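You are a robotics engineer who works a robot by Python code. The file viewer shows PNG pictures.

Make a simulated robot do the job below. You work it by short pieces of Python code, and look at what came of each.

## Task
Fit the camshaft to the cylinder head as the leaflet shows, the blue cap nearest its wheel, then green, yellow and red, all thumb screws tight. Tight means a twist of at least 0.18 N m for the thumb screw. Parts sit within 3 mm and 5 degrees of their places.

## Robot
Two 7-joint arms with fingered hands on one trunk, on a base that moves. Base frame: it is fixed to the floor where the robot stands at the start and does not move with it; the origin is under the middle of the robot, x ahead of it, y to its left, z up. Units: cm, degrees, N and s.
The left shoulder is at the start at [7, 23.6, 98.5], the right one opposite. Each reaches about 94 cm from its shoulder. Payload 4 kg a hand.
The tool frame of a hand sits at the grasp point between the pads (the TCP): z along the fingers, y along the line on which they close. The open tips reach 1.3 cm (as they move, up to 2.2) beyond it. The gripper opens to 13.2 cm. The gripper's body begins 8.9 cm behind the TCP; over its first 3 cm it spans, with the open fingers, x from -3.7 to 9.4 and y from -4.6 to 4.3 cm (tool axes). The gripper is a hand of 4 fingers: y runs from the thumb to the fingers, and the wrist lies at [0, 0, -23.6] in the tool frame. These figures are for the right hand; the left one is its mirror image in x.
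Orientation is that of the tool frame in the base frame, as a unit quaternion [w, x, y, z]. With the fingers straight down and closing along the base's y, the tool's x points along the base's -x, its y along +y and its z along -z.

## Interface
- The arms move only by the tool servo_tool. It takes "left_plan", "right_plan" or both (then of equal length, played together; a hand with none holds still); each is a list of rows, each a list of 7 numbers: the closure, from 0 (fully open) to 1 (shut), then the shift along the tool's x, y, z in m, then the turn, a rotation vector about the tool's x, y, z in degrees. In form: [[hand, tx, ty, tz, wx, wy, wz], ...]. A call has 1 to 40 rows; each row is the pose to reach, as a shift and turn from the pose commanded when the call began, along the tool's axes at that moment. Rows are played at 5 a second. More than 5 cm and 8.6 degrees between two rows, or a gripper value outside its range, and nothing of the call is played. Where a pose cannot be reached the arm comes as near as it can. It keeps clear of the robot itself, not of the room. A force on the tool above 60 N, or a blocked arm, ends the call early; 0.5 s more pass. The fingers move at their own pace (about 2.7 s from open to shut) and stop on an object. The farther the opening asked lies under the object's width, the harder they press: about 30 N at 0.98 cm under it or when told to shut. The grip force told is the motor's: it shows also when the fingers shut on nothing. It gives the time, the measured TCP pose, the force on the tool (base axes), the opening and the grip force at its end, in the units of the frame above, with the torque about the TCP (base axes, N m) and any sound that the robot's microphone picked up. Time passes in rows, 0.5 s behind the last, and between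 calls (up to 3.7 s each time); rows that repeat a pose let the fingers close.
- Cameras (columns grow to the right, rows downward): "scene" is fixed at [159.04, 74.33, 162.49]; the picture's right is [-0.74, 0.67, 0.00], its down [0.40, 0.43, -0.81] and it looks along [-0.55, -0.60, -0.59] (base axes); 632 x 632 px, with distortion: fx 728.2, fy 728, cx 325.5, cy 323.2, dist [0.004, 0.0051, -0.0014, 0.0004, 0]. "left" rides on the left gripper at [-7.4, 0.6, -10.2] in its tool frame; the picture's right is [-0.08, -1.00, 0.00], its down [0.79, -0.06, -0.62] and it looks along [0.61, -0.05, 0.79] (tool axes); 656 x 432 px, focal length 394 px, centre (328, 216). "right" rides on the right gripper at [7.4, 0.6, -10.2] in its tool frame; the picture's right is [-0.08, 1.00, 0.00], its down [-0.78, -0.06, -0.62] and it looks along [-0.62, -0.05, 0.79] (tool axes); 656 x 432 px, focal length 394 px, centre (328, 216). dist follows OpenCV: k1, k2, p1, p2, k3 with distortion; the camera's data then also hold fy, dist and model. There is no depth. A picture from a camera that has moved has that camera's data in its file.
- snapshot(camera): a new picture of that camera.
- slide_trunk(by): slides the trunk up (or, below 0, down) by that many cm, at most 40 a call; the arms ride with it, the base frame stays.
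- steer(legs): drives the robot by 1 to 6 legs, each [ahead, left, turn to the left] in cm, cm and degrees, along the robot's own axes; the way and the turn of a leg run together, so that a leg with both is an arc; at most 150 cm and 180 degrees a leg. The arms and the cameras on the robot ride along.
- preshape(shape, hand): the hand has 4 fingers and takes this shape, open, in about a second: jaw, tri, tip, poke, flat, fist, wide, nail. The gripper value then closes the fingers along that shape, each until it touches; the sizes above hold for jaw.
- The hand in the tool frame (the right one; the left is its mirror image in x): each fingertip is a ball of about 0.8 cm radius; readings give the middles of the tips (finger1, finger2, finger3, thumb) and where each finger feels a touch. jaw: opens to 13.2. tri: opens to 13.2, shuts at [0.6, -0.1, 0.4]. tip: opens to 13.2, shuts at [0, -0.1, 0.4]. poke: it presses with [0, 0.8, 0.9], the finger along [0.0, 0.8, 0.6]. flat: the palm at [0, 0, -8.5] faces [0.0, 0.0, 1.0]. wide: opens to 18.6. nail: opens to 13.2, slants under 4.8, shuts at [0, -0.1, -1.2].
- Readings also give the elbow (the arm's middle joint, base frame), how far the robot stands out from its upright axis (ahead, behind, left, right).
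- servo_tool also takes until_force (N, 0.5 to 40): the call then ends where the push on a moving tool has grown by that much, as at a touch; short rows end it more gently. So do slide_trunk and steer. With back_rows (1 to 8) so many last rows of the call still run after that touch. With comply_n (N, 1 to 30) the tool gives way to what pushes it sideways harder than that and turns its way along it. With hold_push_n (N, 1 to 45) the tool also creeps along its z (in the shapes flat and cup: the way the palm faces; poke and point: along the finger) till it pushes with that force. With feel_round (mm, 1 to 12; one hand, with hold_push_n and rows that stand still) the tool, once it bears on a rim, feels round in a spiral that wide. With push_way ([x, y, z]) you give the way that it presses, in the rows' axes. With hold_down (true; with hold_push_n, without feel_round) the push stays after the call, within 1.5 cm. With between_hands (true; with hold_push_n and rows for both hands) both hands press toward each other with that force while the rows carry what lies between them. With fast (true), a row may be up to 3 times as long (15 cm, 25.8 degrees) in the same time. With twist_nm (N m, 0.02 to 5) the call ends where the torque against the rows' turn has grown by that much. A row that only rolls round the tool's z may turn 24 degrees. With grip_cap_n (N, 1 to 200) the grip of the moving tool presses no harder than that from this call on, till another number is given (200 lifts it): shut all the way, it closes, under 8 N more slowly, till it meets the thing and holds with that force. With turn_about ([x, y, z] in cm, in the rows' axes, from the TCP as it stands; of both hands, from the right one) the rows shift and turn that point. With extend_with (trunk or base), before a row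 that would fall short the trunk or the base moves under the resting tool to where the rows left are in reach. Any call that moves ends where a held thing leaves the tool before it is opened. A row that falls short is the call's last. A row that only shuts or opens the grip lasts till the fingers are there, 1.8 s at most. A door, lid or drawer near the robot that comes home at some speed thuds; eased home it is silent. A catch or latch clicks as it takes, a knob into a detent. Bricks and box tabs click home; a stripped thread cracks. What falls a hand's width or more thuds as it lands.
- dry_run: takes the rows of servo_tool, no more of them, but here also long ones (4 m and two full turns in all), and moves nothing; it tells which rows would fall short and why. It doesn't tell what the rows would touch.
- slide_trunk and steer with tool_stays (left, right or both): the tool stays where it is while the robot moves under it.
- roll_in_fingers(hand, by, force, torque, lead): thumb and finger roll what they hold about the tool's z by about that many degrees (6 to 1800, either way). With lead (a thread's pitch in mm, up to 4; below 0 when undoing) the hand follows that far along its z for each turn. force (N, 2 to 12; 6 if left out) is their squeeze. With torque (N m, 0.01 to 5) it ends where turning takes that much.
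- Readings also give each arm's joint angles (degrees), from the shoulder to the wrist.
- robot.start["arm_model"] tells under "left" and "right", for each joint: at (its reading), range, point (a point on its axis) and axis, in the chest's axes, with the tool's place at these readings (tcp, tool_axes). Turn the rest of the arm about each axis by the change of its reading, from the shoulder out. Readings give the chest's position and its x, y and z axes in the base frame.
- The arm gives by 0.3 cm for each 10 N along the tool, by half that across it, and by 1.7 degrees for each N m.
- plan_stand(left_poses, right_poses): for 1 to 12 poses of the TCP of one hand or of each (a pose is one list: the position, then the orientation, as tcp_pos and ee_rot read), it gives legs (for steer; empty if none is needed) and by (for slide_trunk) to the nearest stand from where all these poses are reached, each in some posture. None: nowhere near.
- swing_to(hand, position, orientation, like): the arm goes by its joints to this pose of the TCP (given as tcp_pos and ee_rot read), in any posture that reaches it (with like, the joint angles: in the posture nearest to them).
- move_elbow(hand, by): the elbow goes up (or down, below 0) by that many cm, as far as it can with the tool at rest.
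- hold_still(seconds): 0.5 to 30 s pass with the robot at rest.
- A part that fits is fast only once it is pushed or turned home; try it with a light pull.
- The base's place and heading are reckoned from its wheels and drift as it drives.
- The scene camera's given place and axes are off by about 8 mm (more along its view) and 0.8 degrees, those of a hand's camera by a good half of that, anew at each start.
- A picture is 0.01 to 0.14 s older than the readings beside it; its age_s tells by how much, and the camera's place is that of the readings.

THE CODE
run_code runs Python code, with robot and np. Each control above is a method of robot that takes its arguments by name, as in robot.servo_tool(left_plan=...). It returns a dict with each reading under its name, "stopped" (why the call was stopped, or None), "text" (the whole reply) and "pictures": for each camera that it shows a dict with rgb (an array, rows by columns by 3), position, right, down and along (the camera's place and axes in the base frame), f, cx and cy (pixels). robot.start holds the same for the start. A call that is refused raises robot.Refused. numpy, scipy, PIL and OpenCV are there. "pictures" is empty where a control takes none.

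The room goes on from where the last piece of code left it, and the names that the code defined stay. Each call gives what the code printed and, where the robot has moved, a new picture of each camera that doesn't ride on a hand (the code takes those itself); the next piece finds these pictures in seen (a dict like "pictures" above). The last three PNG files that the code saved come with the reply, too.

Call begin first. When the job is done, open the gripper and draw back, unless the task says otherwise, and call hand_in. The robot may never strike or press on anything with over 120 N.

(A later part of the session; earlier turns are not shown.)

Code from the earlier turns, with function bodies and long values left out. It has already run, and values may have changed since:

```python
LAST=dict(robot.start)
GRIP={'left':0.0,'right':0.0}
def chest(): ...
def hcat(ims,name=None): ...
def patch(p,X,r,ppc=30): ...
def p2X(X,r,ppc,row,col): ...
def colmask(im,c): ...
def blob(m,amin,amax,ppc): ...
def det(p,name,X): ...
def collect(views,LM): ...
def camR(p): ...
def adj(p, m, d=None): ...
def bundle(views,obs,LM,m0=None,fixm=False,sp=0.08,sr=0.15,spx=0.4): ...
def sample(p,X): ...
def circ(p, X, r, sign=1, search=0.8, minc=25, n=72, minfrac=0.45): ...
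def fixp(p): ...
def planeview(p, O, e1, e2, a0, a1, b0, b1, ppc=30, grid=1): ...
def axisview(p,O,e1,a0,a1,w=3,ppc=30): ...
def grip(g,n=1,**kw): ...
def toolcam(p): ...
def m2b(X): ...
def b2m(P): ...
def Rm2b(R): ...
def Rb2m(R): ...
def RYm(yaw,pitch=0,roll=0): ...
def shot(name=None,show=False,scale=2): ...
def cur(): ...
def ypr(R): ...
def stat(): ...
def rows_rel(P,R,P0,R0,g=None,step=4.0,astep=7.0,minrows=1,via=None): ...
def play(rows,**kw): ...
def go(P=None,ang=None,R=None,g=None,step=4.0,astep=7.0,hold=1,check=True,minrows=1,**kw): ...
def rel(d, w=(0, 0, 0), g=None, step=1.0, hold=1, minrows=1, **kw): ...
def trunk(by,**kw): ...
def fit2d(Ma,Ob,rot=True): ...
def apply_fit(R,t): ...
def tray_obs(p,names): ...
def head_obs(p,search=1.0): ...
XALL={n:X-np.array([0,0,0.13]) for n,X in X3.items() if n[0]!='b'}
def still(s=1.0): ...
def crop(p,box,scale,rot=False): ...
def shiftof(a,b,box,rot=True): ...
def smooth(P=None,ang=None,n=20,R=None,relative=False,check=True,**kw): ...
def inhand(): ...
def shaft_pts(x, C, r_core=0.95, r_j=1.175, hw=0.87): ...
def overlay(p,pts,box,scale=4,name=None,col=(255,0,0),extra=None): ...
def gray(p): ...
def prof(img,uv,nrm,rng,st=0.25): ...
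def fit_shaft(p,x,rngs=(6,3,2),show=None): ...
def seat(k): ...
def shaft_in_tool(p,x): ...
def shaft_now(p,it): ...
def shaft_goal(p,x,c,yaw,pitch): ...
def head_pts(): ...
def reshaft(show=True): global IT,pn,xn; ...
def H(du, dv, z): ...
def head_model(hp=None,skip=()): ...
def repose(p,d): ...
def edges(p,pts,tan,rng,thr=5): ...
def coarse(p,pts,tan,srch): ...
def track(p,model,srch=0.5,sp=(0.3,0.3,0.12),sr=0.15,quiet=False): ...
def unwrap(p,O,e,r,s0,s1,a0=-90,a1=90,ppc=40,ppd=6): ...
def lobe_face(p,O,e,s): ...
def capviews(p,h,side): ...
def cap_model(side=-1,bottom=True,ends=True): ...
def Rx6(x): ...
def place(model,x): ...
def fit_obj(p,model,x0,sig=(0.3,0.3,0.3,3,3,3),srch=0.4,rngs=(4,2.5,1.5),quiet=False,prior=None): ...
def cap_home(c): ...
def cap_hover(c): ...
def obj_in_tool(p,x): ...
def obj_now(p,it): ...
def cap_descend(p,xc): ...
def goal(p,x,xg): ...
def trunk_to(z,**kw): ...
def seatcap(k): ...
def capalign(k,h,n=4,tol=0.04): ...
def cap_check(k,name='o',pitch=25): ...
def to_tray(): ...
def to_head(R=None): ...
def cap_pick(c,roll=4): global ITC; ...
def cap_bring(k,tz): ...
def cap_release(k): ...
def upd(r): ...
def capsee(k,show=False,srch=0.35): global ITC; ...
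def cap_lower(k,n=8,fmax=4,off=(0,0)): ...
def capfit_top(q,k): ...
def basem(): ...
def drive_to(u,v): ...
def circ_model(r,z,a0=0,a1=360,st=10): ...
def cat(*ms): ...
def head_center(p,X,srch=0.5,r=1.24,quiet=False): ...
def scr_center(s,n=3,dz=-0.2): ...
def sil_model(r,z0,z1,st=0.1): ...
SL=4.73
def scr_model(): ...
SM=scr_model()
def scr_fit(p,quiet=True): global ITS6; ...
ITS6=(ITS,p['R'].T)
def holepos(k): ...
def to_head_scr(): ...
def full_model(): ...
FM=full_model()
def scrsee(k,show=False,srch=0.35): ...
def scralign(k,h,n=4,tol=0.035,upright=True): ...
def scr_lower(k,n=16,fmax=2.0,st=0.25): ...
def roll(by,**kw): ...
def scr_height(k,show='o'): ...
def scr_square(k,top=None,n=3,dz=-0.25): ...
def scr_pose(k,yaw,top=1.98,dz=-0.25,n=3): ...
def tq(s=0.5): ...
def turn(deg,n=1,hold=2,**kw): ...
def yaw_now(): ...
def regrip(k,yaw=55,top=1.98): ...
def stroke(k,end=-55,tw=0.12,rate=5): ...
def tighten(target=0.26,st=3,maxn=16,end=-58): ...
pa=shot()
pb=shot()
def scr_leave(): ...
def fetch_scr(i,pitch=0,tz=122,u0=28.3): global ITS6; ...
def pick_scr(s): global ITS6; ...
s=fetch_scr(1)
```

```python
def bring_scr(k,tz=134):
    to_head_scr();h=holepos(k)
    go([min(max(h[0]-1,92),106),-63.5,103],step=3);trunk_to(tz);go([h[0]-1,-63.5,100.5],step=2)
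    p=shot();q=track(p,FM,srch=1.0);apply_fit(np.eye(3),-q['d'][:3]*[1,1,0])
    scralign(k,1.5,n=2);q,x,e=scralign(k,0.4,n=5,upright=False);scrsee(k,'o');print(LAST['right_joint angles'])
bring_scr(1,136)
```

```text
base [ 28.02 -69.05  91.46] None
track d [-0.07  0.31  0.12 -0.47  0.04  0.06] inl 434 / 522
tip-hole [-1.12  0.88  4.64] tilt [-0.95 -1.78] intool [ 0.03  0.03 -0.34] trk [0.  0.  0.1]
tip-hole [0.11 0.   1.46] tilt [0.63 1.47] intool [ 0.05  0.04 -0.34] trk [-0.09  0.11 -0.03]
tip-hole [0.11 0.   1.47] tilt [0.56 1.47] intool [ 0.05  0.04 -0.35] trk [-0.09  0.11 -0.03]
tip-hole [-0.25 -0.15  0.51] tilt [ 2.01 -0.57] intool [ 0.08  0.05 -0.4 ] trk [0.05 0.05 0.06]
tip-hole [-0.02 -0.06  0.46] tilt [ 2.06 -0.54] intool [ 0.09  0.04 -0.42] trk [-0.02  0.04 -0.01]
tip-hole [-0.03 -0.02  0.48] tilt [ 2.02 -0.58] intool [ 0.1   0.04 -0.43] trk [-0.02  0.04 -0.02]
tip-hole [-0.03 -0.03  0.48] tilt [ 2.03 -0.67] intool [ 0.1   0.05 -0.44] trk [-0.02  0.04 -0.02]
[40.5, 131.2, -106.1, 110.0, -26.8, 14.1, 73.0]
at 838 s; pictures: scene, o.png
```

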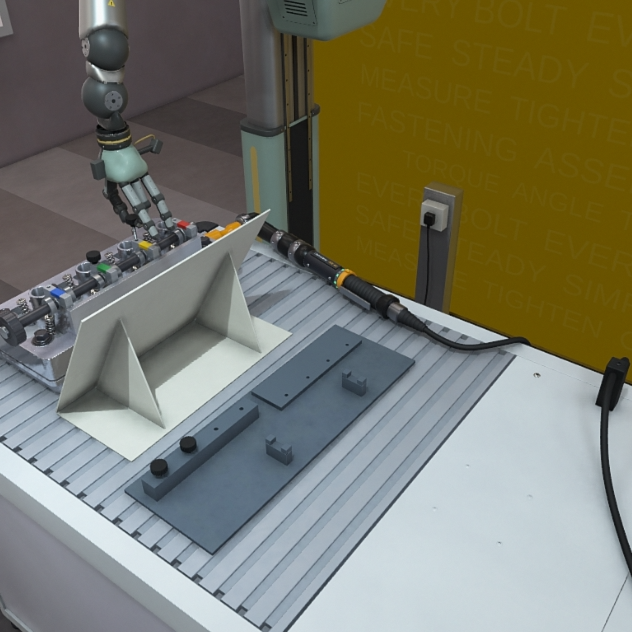

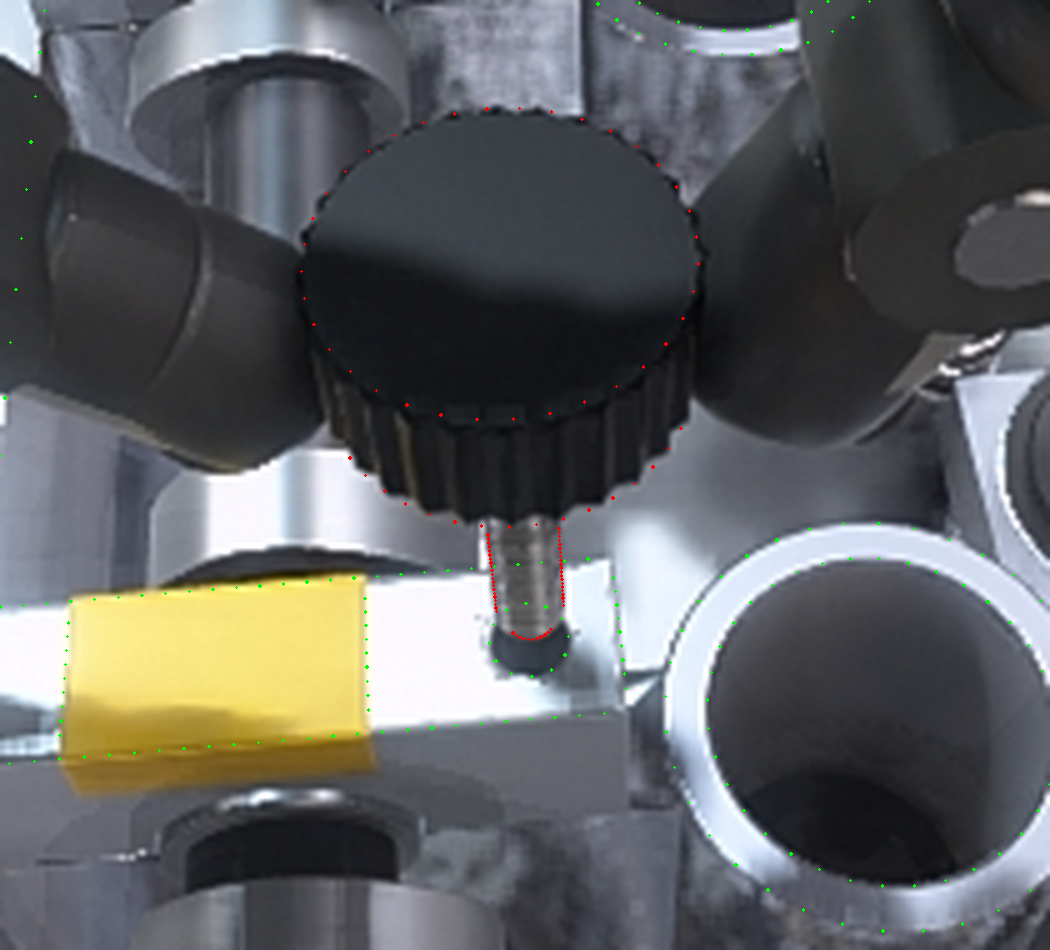

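```python
def scr_fit(p,quiet=True):
    global ITS6
    x0=obj_now(p,ITS6);pr=x0.copy();pr[:3]=p['P']+p['R']@ITS0
    x=fit_obj(p,SM,x0,sig=(0.05,0.1,0.02,0.01,5,5),srch=0.1,rngs=(4,2.5,2),quiet=quiet,prior=pr)
    ITS6=obj_in_tool(p,x)
    return x,np.array(x[:3])+Rx6(x)@[0,0,-SL]
ITS0=np.array([0.01,0.03,-0.31]);ITS6=(ITS0.copy(),ITS6[1])
scralign(1,0.35,n=4,upright=False);q=scr_lower(1)
```

```text
tip-hole [-0.04 -0.03  0.49] tilt [ 2.   -0.62] intool [ 0.11  0.04 -0.45] trk [-0.02  0.04 -0.02]
tip-hole [-0.01  0.02  0.37] tilt [ 2.14 -0.73] intool [ 0.09  0.05 -0.44] trk [0.03 0.   0.09]
0 tip [0.01 0.09 0.09] F [ 0.08  0.14 -0.24]
1 tip [-0.07  0.08 -0.22] F [-0.32 -0.26 -0.16]
2 tip [-0.    0.07 -0.47] F [ 0.09  0.03 -0.21]
3 tip [-0.08  0.07 -0.67] F [ 0.05  0.02 -0.19]
4 tip [ 0.02  0.04 -0.98] F [-0.02  0.02 -0.73]
5 tip [ 0.02  0.02 -1.26] F [ 0.   -0.2  -0.46]
6 tip [-0.05  0.04 -1.44] F [0.08 0.11 0.29]
7 tip [-0.06 -0.07 -1.69] F [-0.24  0.34  0.04]
8 tip [-0.06  0.01 -1.9 ] F [ 0.02  0.01 -0.38]
9 tip [-0.08  0.02 -2.17] F [-0.45  0.31  0.12]
10 tip [-0.12 -0.02 -2.43] F [-0.25 -1.02 -0.38]
11 tip [-0.11 -0.01 -2.48] F [-0.45 -1.37  4.09]
at 847 s; pictures: scene, o.png
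```

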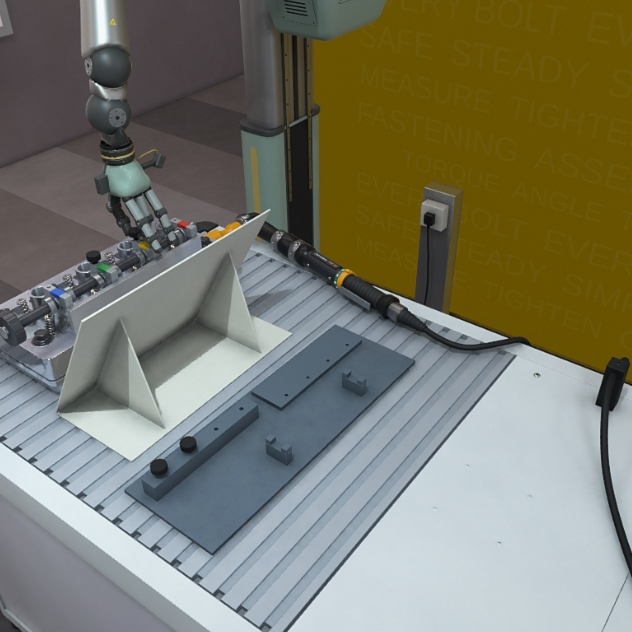

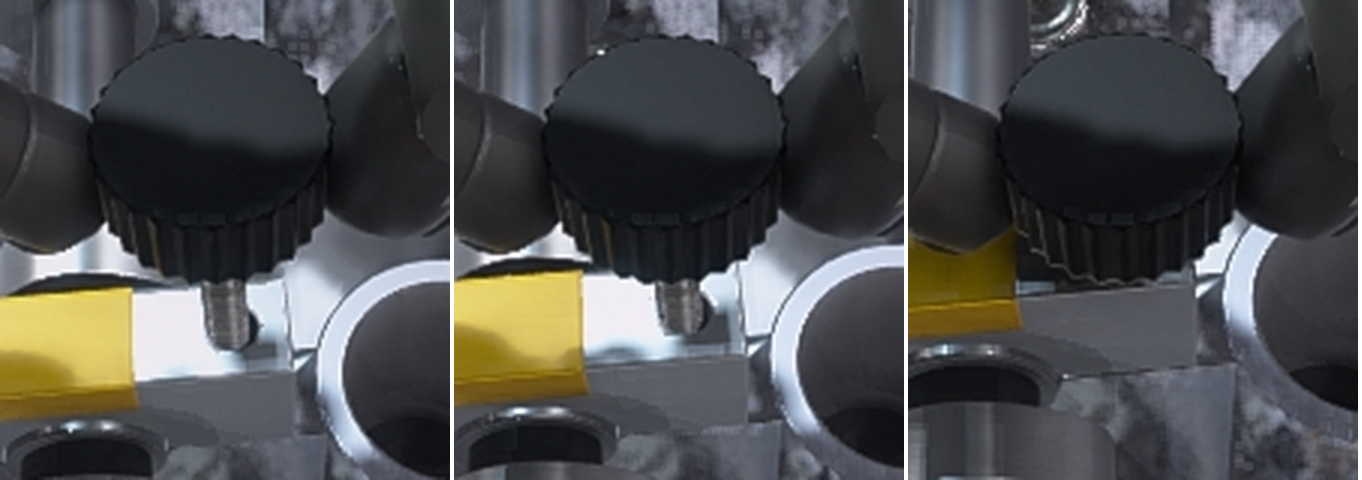

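```python
def roll(by,**kw):
    r=upd(robot.roll_in_fingers(hand='right',by=by,**kw))
    print(r['stopped'],[l for l in r['text'].split('\n') if not l.startswith(('left_','chest','stands','robot x','trunk','right_','right joints'))],'yaw',round(yaw_now(),1));GRIP['right']=0.77;return r
roll(360,lead=0.8);scr_height(1,None)
grip(0.72,2);scr_square(1)
roll(720,lead=0.8);scr_height(1);
```

```text
None ['time: 884.3', 'fingers rolled: 360.0', 'strokes: 5'] yaw -4.2
head top over cap [0.   0.01 2.2 ] TCP-hole [ 0.09 -0.02  1.61] ypr [-4.02  2.24  2.64]
head top over cap [0.   0.01 2.2 ] TCP-hole [ 0.08 -0.02  1.6 ] ypr [-4.02  2.23  2.6 ]
head top over cap [ 0.   -0.    2.21] TCP-hole [0.07 0.06 1.99] ypr [ 0.06 -0.18 -0.19]
None ['time: 936.9', 'fingers rolled: 720.0', 'strokes: 6'] yaw -0.2
head top over cap [ 0.   -0.    2.02] TCP-hole [ 0.07 -0.01  1.68] ypr [ 0.04 -0.48 -0.03]
at 937 s; pictures: scene, o.png
```

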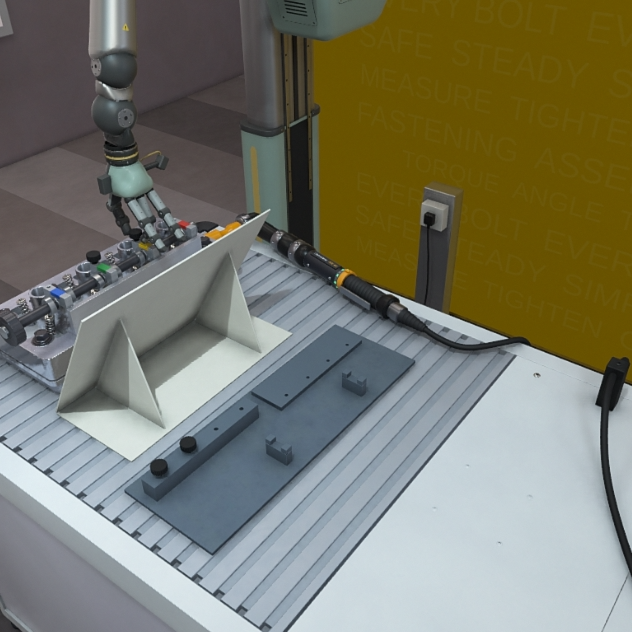

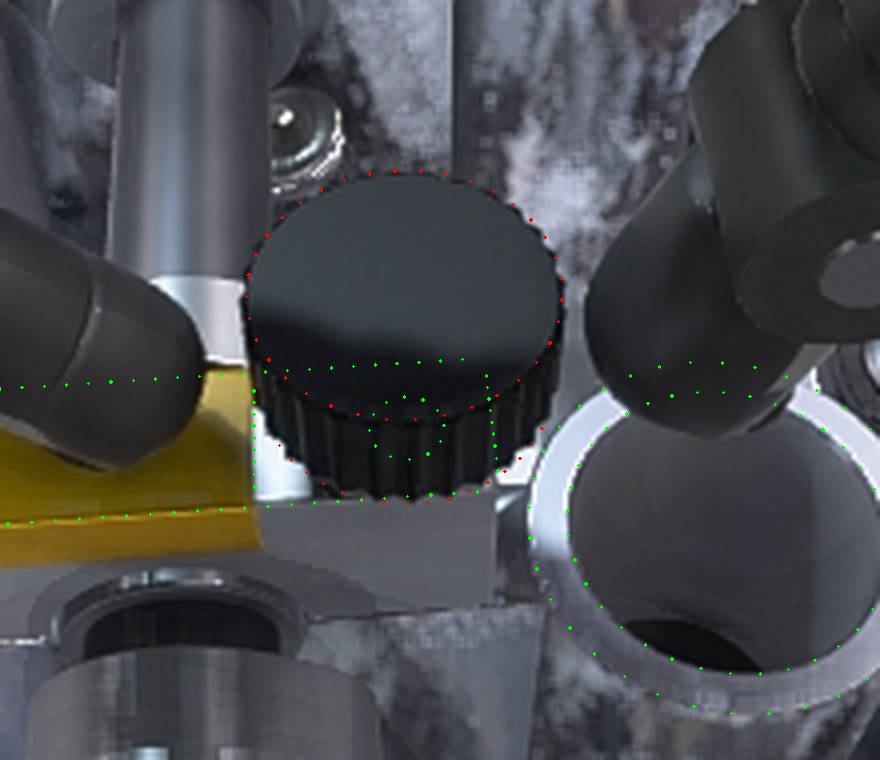

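```python
def rundown(k,n=6):
    for i in range(n):
        regrip(k,50);s,m=stroke(k,end=-50)
        if s or m>0.1:return True
    return False
print(rundown(1))
```

```text
pose err [ 0.   -0.06 -0.04] [0.21 0.02 0.05]
head top 2.063
yaw -50.0 F [ 3.7  -1.19  0.15] M [0.   0.01 0.05]
pose err [ 0.04 -0.03  0.01] [ 0.06 -0.12 -0.48]
head top 2.036
yaw -50.1 F [-1.48  2.89 -0.18] M [ 0.07 -0.04 -0.01]
pose err [ 0.01  0.01 -0.02] [ 0.02 -0.04 -0.18]
head top 2.016
yaw -50.1 F [ 3.47 -0.56 -0.27] M [ 0.03 -0.05  0.03]
pose err [-0.01  0.03  0.01] [ 0.06 -0.08  0.35]
head top 1.984
STOP: stopped in row 21 (right hand): the torque grew by the amount asked; the commanded pose is now the measured one
yaw -49.2 F [ 2.18  0.64 -0.05] M [ 0.02 -0.06  0.07]
True
at 988 s; pictures: scene
```

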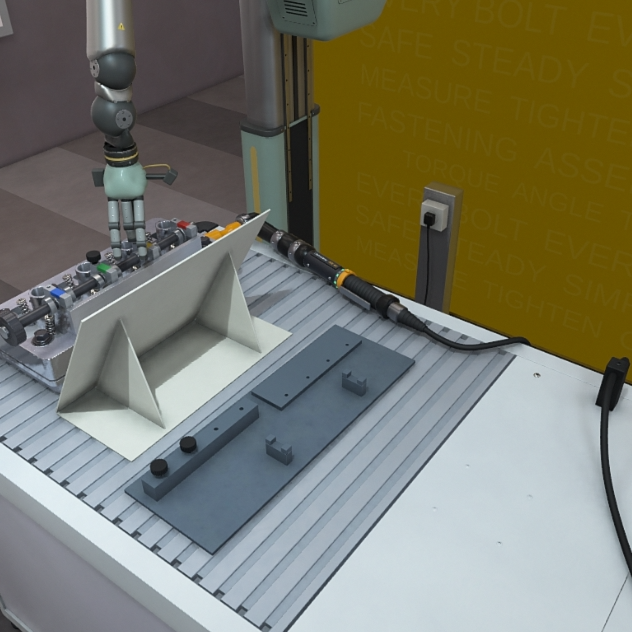

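```python
def tighten(target=0.26,st=4,maxn=25,end=-50):
    tot=0;log=[]
    for i in range(maxn):
        turn(st,n=2);tot+=st;F,M=tq();m=float(M[2])
        if m>=target: m=(m+float(tq()[1][2]))/2
        log.append(round(m,3))
        extra=[l for l in LAST['text'].split('\n') if not l.startswith(('left','right','chest','stands','robot x','trunk','time'))]
        if extra:print(extra)
        if m>=target or yaw_now()<end:break
    print('turned',tot,log,'F',F,'yaw',round(yaw_now(),1));return log[-1]
regrip(1,50);print(tq());pa=shot();tighten();pb=shot();hcat([crop(pa,(250,170,400,320),4,True),crop(pb,(250,170,400,320),4,True)],'o');
```

```text
pose err [ 0.02  0.02 -0.01] [-0.3  -0.08 -0.27]
head top 1.965
(array([-0.39, -1.72,  0.05]), array([0.02, 0.03, 0.01]))
turned 72 [0.085, 0.125, 0.16, 0.145, 0.135, 0.18, 0.145, 0.18, 0.185, 0.205, 0.23, 0.225, 0.24, 0.21, 0.245, 0.255, 0.255, 0.287] F [-0.31  3.08 -0.15] yaw -21.7
at 1032 s; pictures: scene, o.png
```

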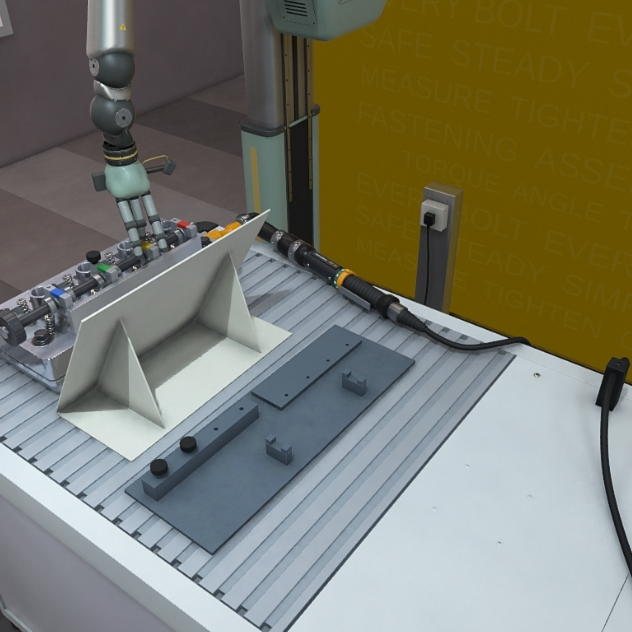

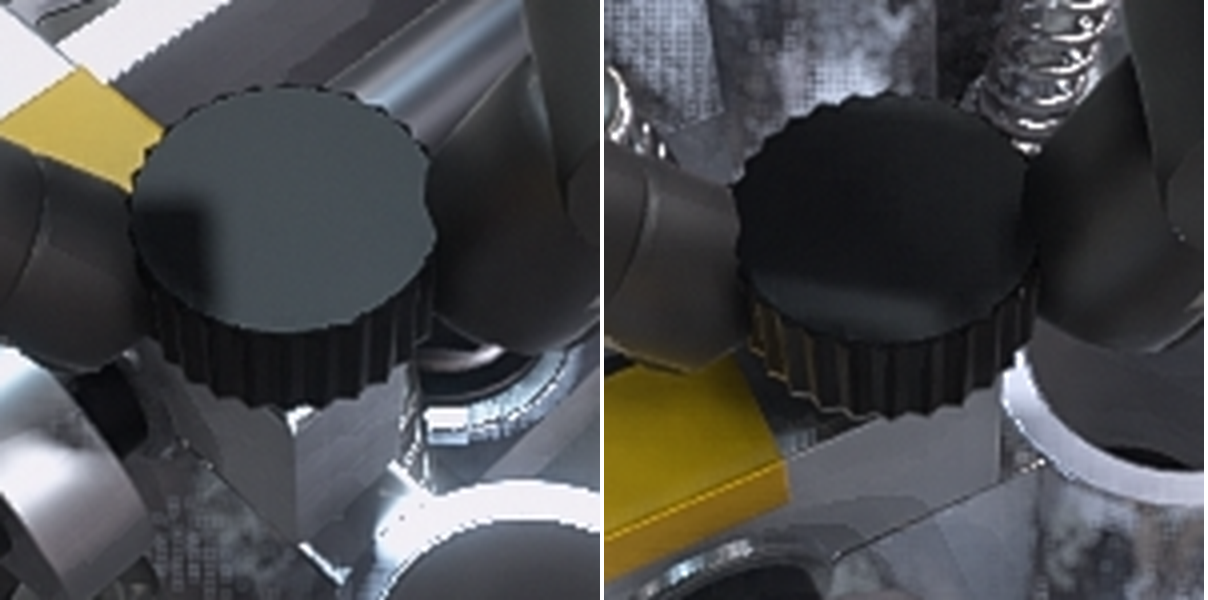

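```python
scr_leave()
import inspect
stat()
```

```text
P [ 93.08 -64.17  97.19] ypr [-20.57   0.26   0.86] F [ 0.26 -0.25 -0.1 ] M [-0.03 -0.01 -0.03] w 4.17 gf 0.0 q [  24  130 -102  112  -14   14  100] None
at 1037 s; pictures: scene
```

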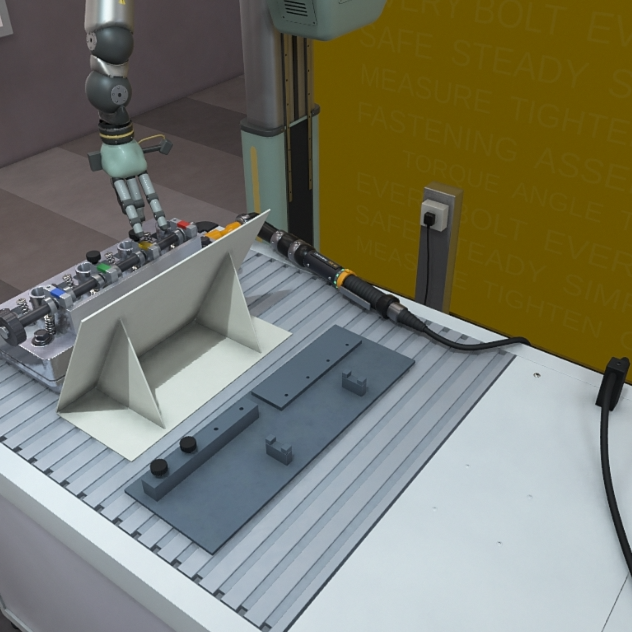

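```python
for i in range(4):print(XALL['s_%d'%i],holepos(i))
print(basem(),chest()[0],SL,ITS0,ITS6)
```

```text
[107.36 -25.46  80.73] [ 82.86 -64.1   91.49]
[113.39 -25.58  80.7 ] [ 93.09 -64.07  91.49]
[119.45 -25.71  80.66] [103.33 -64.04  91.49]
[125.36 -25.74  80.75] [113.56 -64.01  91.49]
[ 27.95 -68.74  91.46] [ 41.2  -61.95 135.74] 4.73 [ 0.01  0.03 -0.31] (array([ 0.09,  0.05, -0.44]), array([[-1.  ,  0.  , -0.02],
       [ 0.  ,  1.  ,  0.04],
       [ 0.02,  0.04, -1.  ]]))
at 1037 s; pictures: none, as the robot has not moved
```

```python
P,_=cur();go([P[0],-63,99],0,step=3);go([103,-63,103],0,step=3);trunk_to(136);go([103,-61,110],0,step=3)
drive_to(28.3,-32)
go([104,-24,100],0,step=3);trunk_to(122)
go([112,-25,89],(0,0));p=shot('a',True)
Ma,Ob=tray_obs(p,['s_2','s_3']);print(Ma,Ob);
stat();print(LAST['text'])
```

```text
base [ 28.28 -32.23  91.26] None
[array([119.45, -25.71,  80.66]), array([125.36, -25.74,  80.75])] [array([119.55, -25.41,  80.66]), array([125.51, -25.56,  80.75])]
P [111.84 -24.92  89.07] ypr [-0.    0.17  0.33] F [ 0.63 -0.43 -0.1 ] M [-0.03  0.02  0.  ] w 4.17 gf 0.1 q [ 14 118 -92  72 -18  45  78] None
time: 1047.8
left_tcp_pos: [2.97, 19.88, 126.04]
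left_ee_rot: [0.001, 0.778, -0.628, 0.001]
left_wrist_force: [-0.2, 0.5, -0.2]
left_moment: [0.03, -0.04, 0.02]
left_gripper_width: 13.16
left_grasp_force: 0.0
left_shape: jaw
left_fingertips: [[-2.29, 7.38, 0.48], [0.08, 7.36, 0.5], [2.24, 7.38, 0.51], [0.04, -7.52, 0.32]]
left_joint angles: [157.2, 14.7, -143.3, 84.2, -78.9, 64.9, -136.7]
left_elbow: [-0.14, -11.01, 152.38]
right_tcp_pos: [114.9, -2.56, 89.02]
right_ee_rot: [-0.002, -0.098, 0.995, 0.002]
right_wrist_force: [0.7, -0.3, -0.1]
right_moment: [-0.03, 0.01, 0.0]
right_gripper_width: 4.17
right_grasp_force: 0.1
right_shape: tip
right_fingertips: [[2.28, 10.26, -1.15], [-0.08, 2.85, 0.48], [-2.31, 10.33, -1.17], [-0.01, -2.98, 0.27]]
right_joint angles: [14.5, 118.1, -91.9, 71.9, -17.5, 44.7, 77.7]
right_elbow: [88.26, -11.02, 135.02]
right joints allow a turn about the tool's z of: [140.0, -310.0]
trunk travel left (down, up): [-70.0, 24.0]
robot x, y, heading: [34.35, -25.97, 102.5]
stands out: [61.9, 28.8, 38.1, 88.8]
chest position: [34.71, -26.06, 121.98]
chest axes: [[-0.2139, 0.9768, -0.0019], [-0.9768, -0.2139, 0.0025], [0.0021, 0.0024, 1.0]]
at 1048 s; pictures: scene, a.png
```

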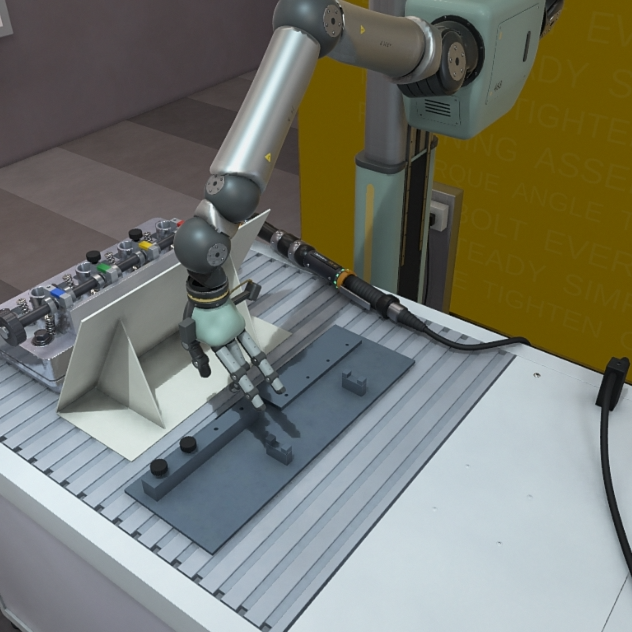

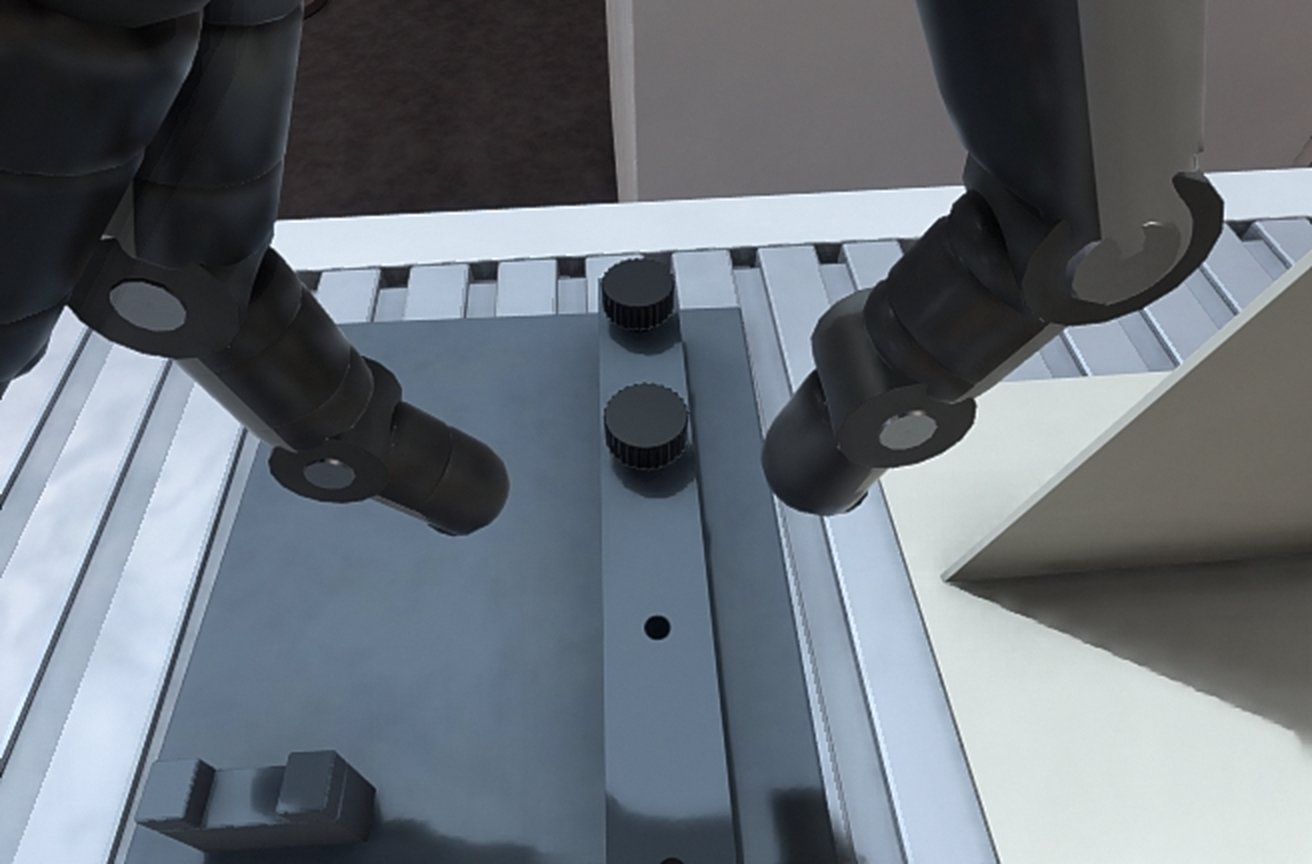

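```python
apply_fit(*fit2d(Ma,Ob,rot=False))
trunk_to(111,tool_stays='right');stat();print(LAST['right_elbow'])
s=XALL['s_2']
def dry(P,ang):
    P0,R0=cur();rows=rows_rel(np.array(P,float),RYm(*ang),P0,R0,None,4,7,1)
    return robot.dry_run(right_plan=rows)['text']
for P,a in [([s[0],s[1],80.3],(0,0,0)),([s[0],s[1],88],(0,0,0)),([125.4,s[1],80.3],(0,-8,0)),([125.4,s[1],80.3],(0,-12,0)),([125.4,s[1],86],(0,-12,0))]:
    print(P,a,dry(P,a)[:300])
```

```text
fit: rot 0.00 shift at centre [0.13 0.25 0.  ] res [0.06 0.06]
P [111.73 -25.24  89.09] ypr [-0.12 -0.15  0.36] F [-0.1 -1.  -0.3] M [-0.04 -0.02  0.03] w 4.17 gf 0.0 q [ 10 129 -88  74 -19  54  77] None
[84.72, -11.57, 130.52]
[np.float64(119.4452908491451), np.float64(-25.71441794978602), 80.3] (0, 0, 0) every row is in reach
right fingertips at the last pose, as now bent (base frame): [[118.2, 8.1, 81.4], [121.9, 1.3, 79.7], [122.7, 9.0, 81.4], [123.1, -4.5, 79.9]]
[np.float64(119.4452908491451), np.float64(-25.71441794978602), 88] (0, 0, 0) every row is in reach
right fingertips at the last pose, as now bent (base frame): [[118.2, 8.1, 89.1], [121.9, 1.3, 87.4], [122.7, 9.0, 89.1], [123.1, -4.5, 87.6]]
[125.4, np.float64(-25.71441794978602), 80.3] (0, -8, 0) every row is in reach
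right fingertips at the last pose, as now bent (base frame): [[123.9, 9.2, 81.0], [127.8, 2.5, 79.7], [128.3, 10.1, 81.7], [128.9, -3.3, 79.9]]
[125.4, np.float64(-25.71441794978602), 80.3] (0, -12, 0) every row is in reach
right fingertips at the last pose, as now bent (base frame): [[123.8, 9.2, 80.9], [127.8, 2.5, 79.7], [128.2, 10.1, 81.8], [129.0, -3.3, 79.9]]
[125.4, np.float64(-25.71441794978602), 86] (0, -12, 0) every row is in reach
right fingertips at the last pose, as now bent (base frame): [[123.8, 9.2, 86.6], [127.8, 2.5, 85.4], [128.2, 10.1, 87.5], [129.0, -3.3, 85.6]]
at 1050 s; pictures: scene
```

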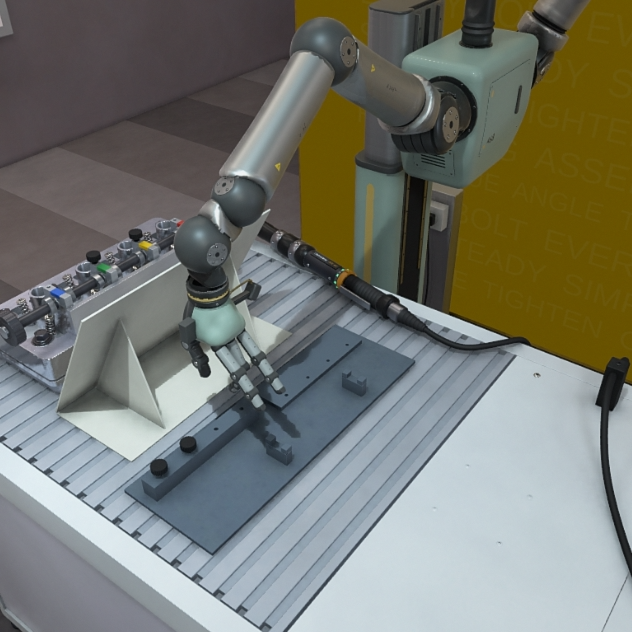

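```python
for P,a in [([125.4,s[1],80.3],(0,0,0)),([125.4,s[1],80.3],(0,-3,0)),([125.4,s[1],80.3],(0,-5,0)),([125.4,s[1],85.5],(0,-5,0)),([125.4,s[1],85.5],(0,-3,0))]:
    print(P,a,dry(P,a)[:200])
go([s[0],s[1],84.5],(0,0,0),g=0.68,step=2);stat();print(LAST['right_elbow']);p=shot('a',True)
```

```text
[125.4, np.float64(-25.71441794978602), 80.3] (0, 0, 0) right hand would fall short: row 5 (row 5: the arm is stretched; short by 3.5 cm and 0.0 degrees; no clear posture reaches the last pose from here; it does with the base 0.0 cm ahead and -10.0 to the 
[125.4, np.float64(-25.71441794978602), 80.3] (0, -3, 0) right hand would fall short: row 5 (row 5: the arm is stretched; short by 2.4 cm and 0.0 degrees; no clear posture reaches the last pose from here; it does with the base 0.0 cm ahead and -10.0 to the 
[125.4, np.float64(-25.71441794978602), 80.3] (0, -5, 0) right hand would fall short: row 5 (row 5: the arm is stretched; short by 1.5 cm and 0.0 degrees; no clear posture reaches the last pose from here; it does with the base -7.1 cm ahead and -7.1 to the 
[125.4, np.float64(-25.71441794978602), 85.5] (0, -5, 0) right hand would fall short: row 4 (row 4: the arm is stretched; short by 0.9 cm and 0.0 degrees; no clear posture reaches the last pose from here; it does with the base -7.1 cm ahead and -7.1 to the 
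[125.4, np.float64(-25.71441794978602), 85.5] (0, -3, 0) right hand would fall short: row 4 (row 4: the arm is stretched; short by 1.7 cm and 0.0 degrees; no clear posture reaches the last pose from here; it does with the base -7.1 cm ahead and -7.1 to the 
P [119.44 -25.75  84.42] ypr [-0.08  0.01 -0.05] F [ 0.57 -0.22  0.  ] M [0.01 0.02 0.01] w 4.17 gf 0.1 q [  7 110 -90  43 -17  65  76] None
[89.26, -8.22, 120.01]
at 1052 s; pictures: scene, a.png
```

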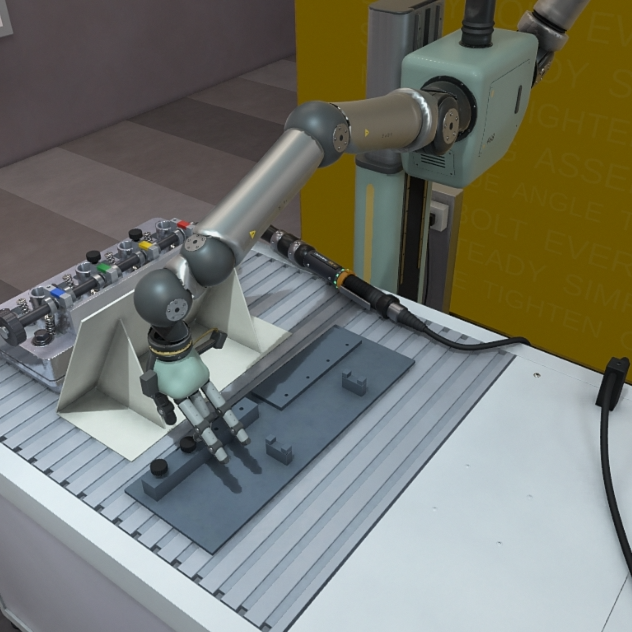

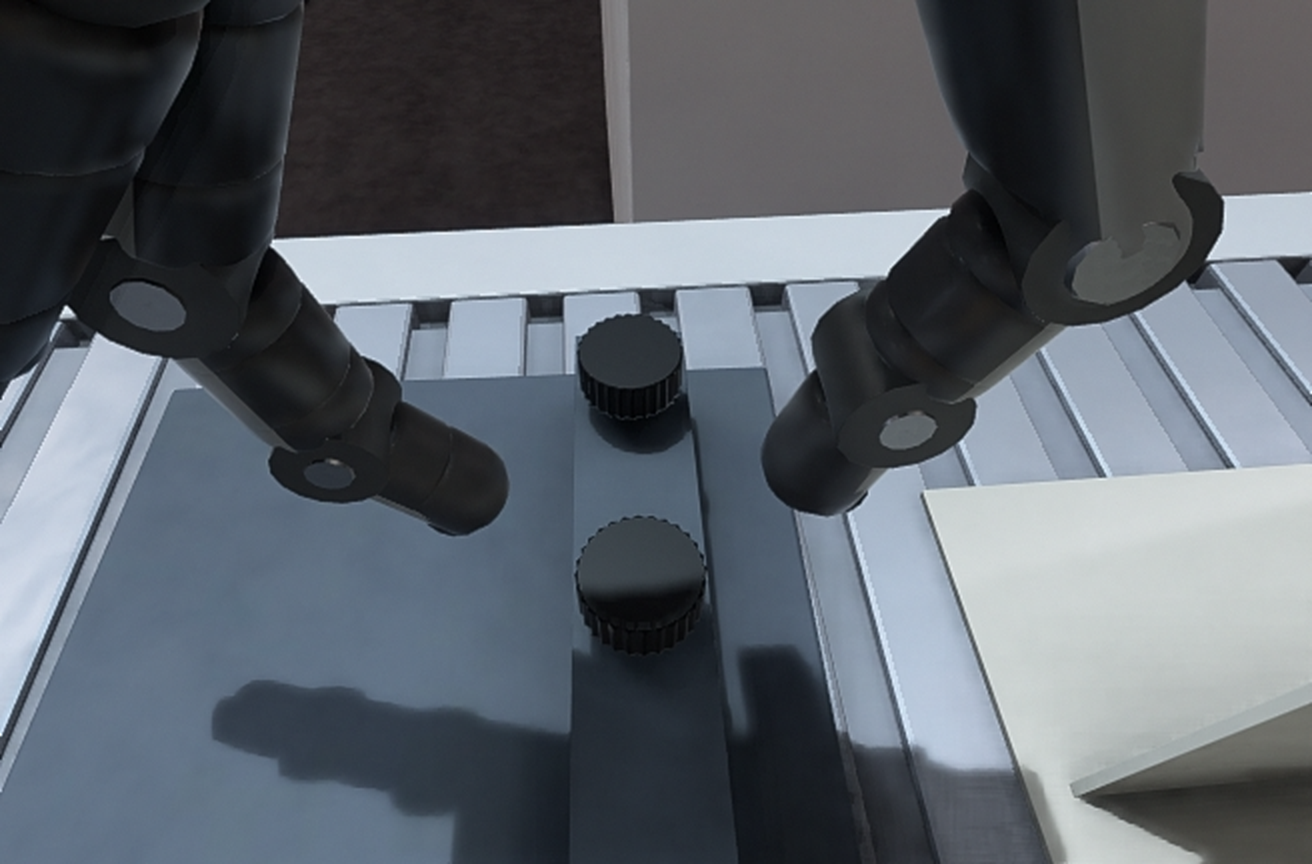

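```python
pick_scr(s);stat();print(ITS6)
```

```text
head [119.36 -25.65  80.66] z by size 81.06
to go [-0.08  0.2  -3.97]
head [119.41 -25.69  80.66] z by size 80.89
to go [-0.07 -0.01  0.04]
head [119.36 -25.71  80.66] z by size 81.12
to go [ 0.07 -0.11 -0.03]
head [119.35 -25.6   80.66] z by size 81.16
to go [-0.09  0.13 -0.07]
[ 0.09  0.02 -0.13]
2.06 [None, [0.06, 1.31, 0.48], None, [0.11, -1.24, 0.27]] (array([ 0.46, -0.2 , -0.05]), array([-0.  ,  0.04,  0.  ]))
(array([ 0.19, -0.43, -0.16]), array([-0.01,  0.03,  0.  ]))
(array([ 0.17,  0.01, -0.14]), array([0.01, 0.01, 0.03]))
(array([0.11, 0.22, 0.03]), array([-0.02, -0.03, -0.03]))
obj [119.14 -25.53  86.29   0.     0.55  -1.55] inl 62 / 94
P [119.35 -25.65  85.96] ypr [-0.1  -0.04 -0.07] F [ 0.49  0.92 -0.2 ] M [-0.02  0.02 -0.02] w 2.06 gf 14.9 q [  6 112 -88  44 -19  66  75] None
(array([ 0.21,  0.12, -0.33]), array([[-1.  ,  0.  , -0.01],
       [ 0.  ,  1.  ,  0.03],
       [ 0.01,  0.03, -1.  ]]))
at 1064 s; pictures: scene, o.png
```

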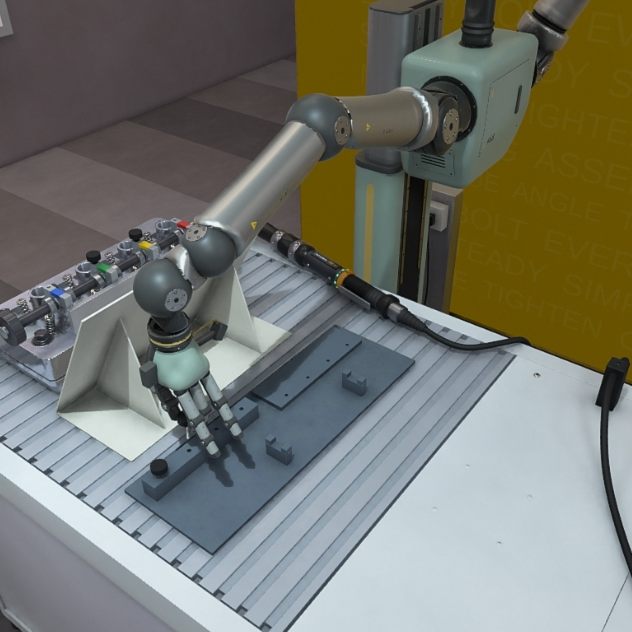

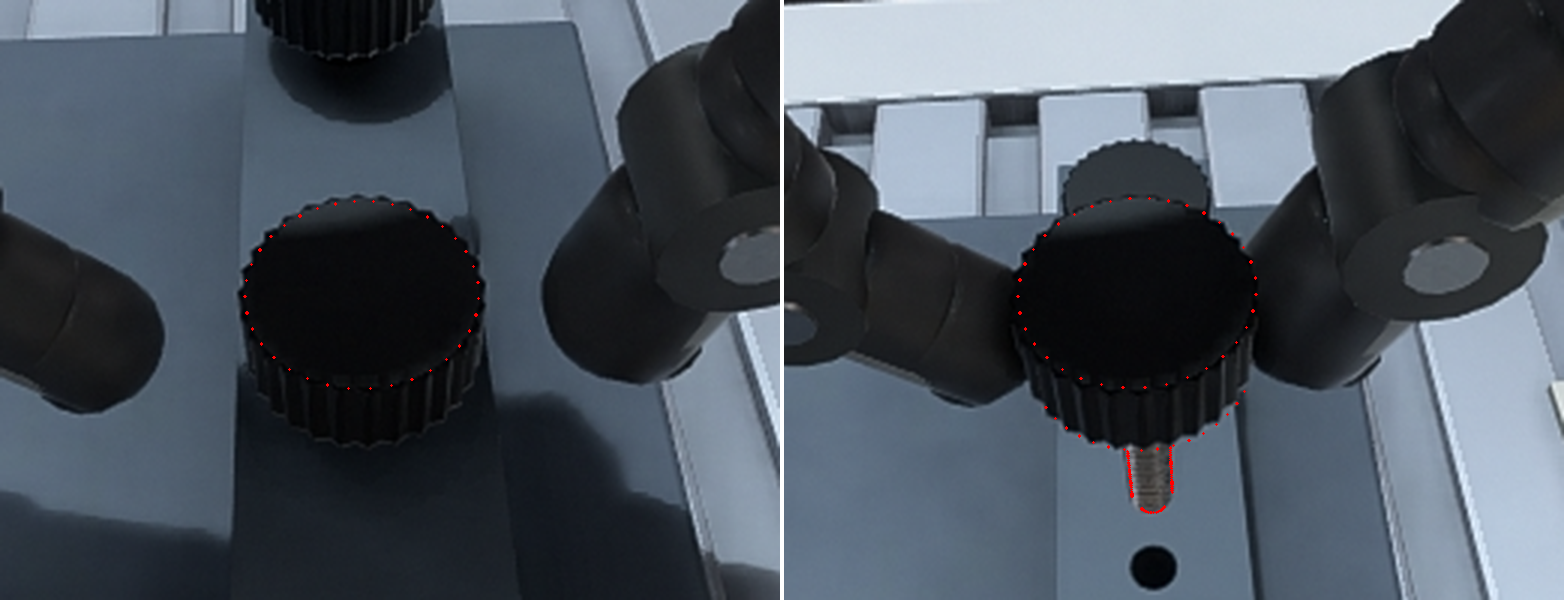

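```python
ITS0=np.array([0.13,0.03,-0.22])
to_head_scr();h=holepos(0)
go([93,-63.5,106],step=3);trunk_to(139);stat()
go([h[0]-1,-63.5,100.5],step=2);stat();print(LAST['right_elbow'])
p=shot();q=track(p,FM,srch=1.0);apply_fit(np.eye(3),-q['d'][:3]*[1,1,0])
q,x,e=scrsee(0,'o')
```

```text
base [ 27.85 -70.52  91.66] None
P [ 92.89 -63.15 108.75] ypr [ 0.17 -0.03 -0.03] F [-0.27 -0.35 -0.7 ] M [ 0.    0.   -0.02] w 1.98 gf 15.2 q [ 18 142 -91 118 -19  23  82] None
P [ 82.16 -63.54 100.37] ypr [ 0.12  0.1  -0.11] F [-0.1  -0.49 -0.8 ] M [-0.02  0.    0.  ] w 1.97 gf 15.5 q [ 22 134 -99 133 -15  -1  85] None
[91.27, -53.65, 159.19]
track d [-0.04 -0.24 -0.02 -0.24 -0.13  0.06] inl 546 / 673
tip-hole [-1.    0.33  4.44] tilt [ 1.39 -1.16] intool [ 0.15  0.12 -0.3 ] trk [-0.   -0.   -0.02]
at 1080 s; pictures: scene, o.png
```

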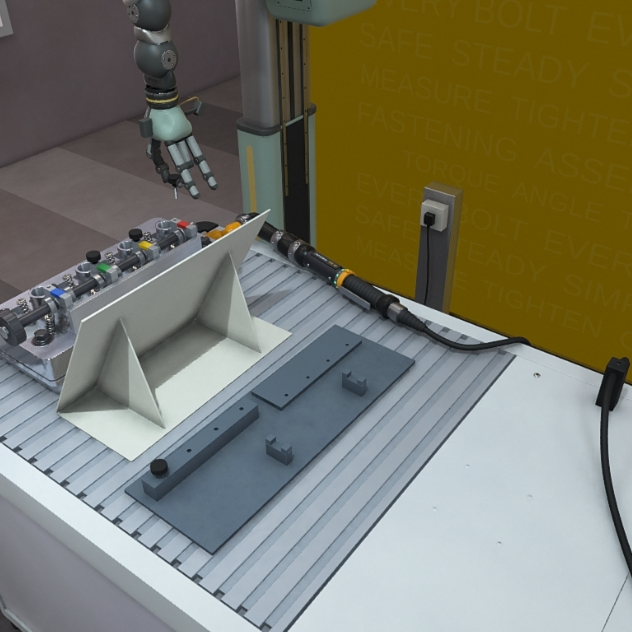

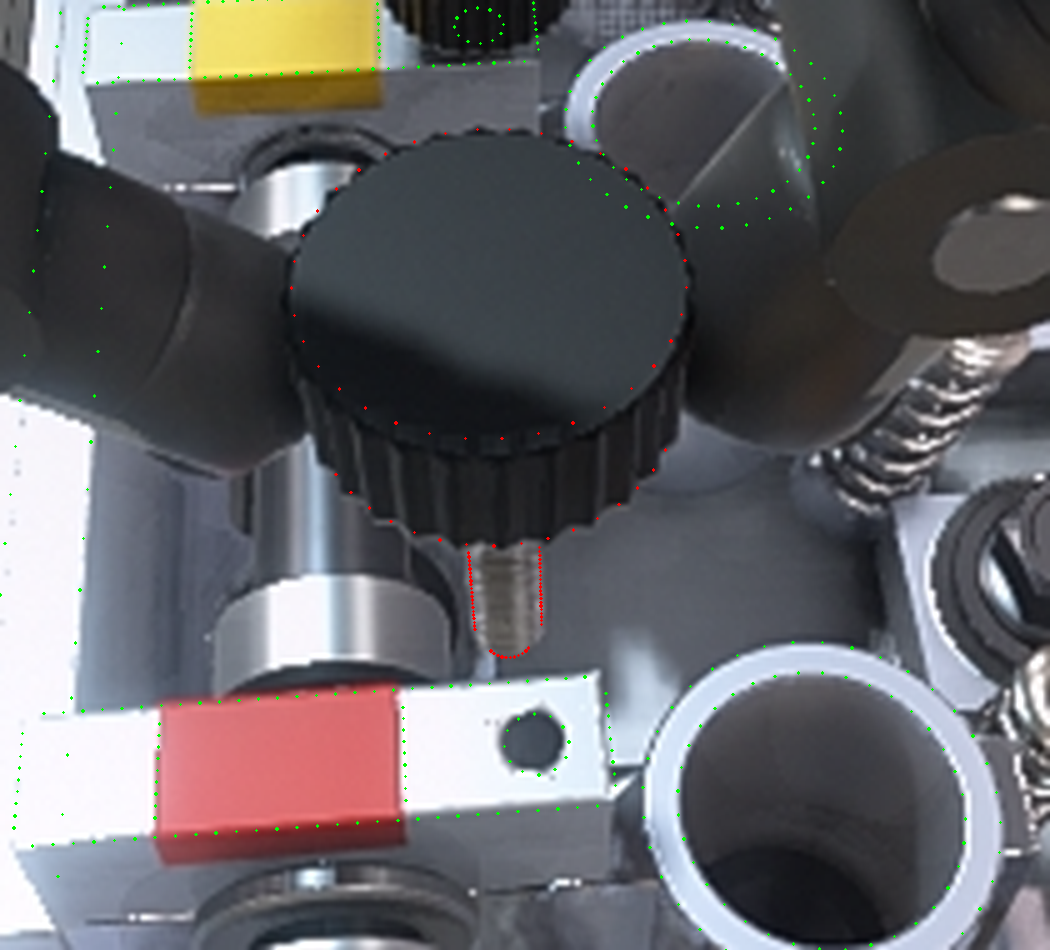

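```python
scralign(0,1.5,n=2);q,x,e=scralign(0,0.4,n=5,upright=False);scrsee(0,'o');print(LAST['right_joint angles'])
```

```text
tip-hole [-1.    0.33  4.44] tilt [ 1.36 -1.21] intool [ 0.15  0.12 -0.31] trk [-0.    0.   -0.02]
tip-hole [-0.07  0.09  1.5 ] tilt [-0.1   0.16] intool [ 0.13  0.12 -0.27] trk [ 0.16  0.05 -0.11]
tip-hole [-0.08  0.09  1.51] tilt [-0.16  0.13] intool [ 0.14  0.12 -0.29] trk [ 0.16  0.05 -0.11]
tip-hole [-0.    0.06  0.37] tilt [-0.27  0.18] intool [ 0.19  0.12 -0.34] trk [0.02 0.05 0.01]
tip-hole [-0.02 -0.03  0.49] tilt [-0.29  0.18] intool [ 0.19  0.12 -0.34] trk [ 0.1   0.09 -0.02]
tip-hole [-0.01 -0.03  0.48] tilt [-0.19  0.18] intool [ 0.18  0.12 -0.33] trk [ 0.1   0.09 -0.02]
[23.8, 127.5, -105.3, 129.0, -10.1, -5.4, 82.6]
at 1084 s; pictures: scene, o.png
```

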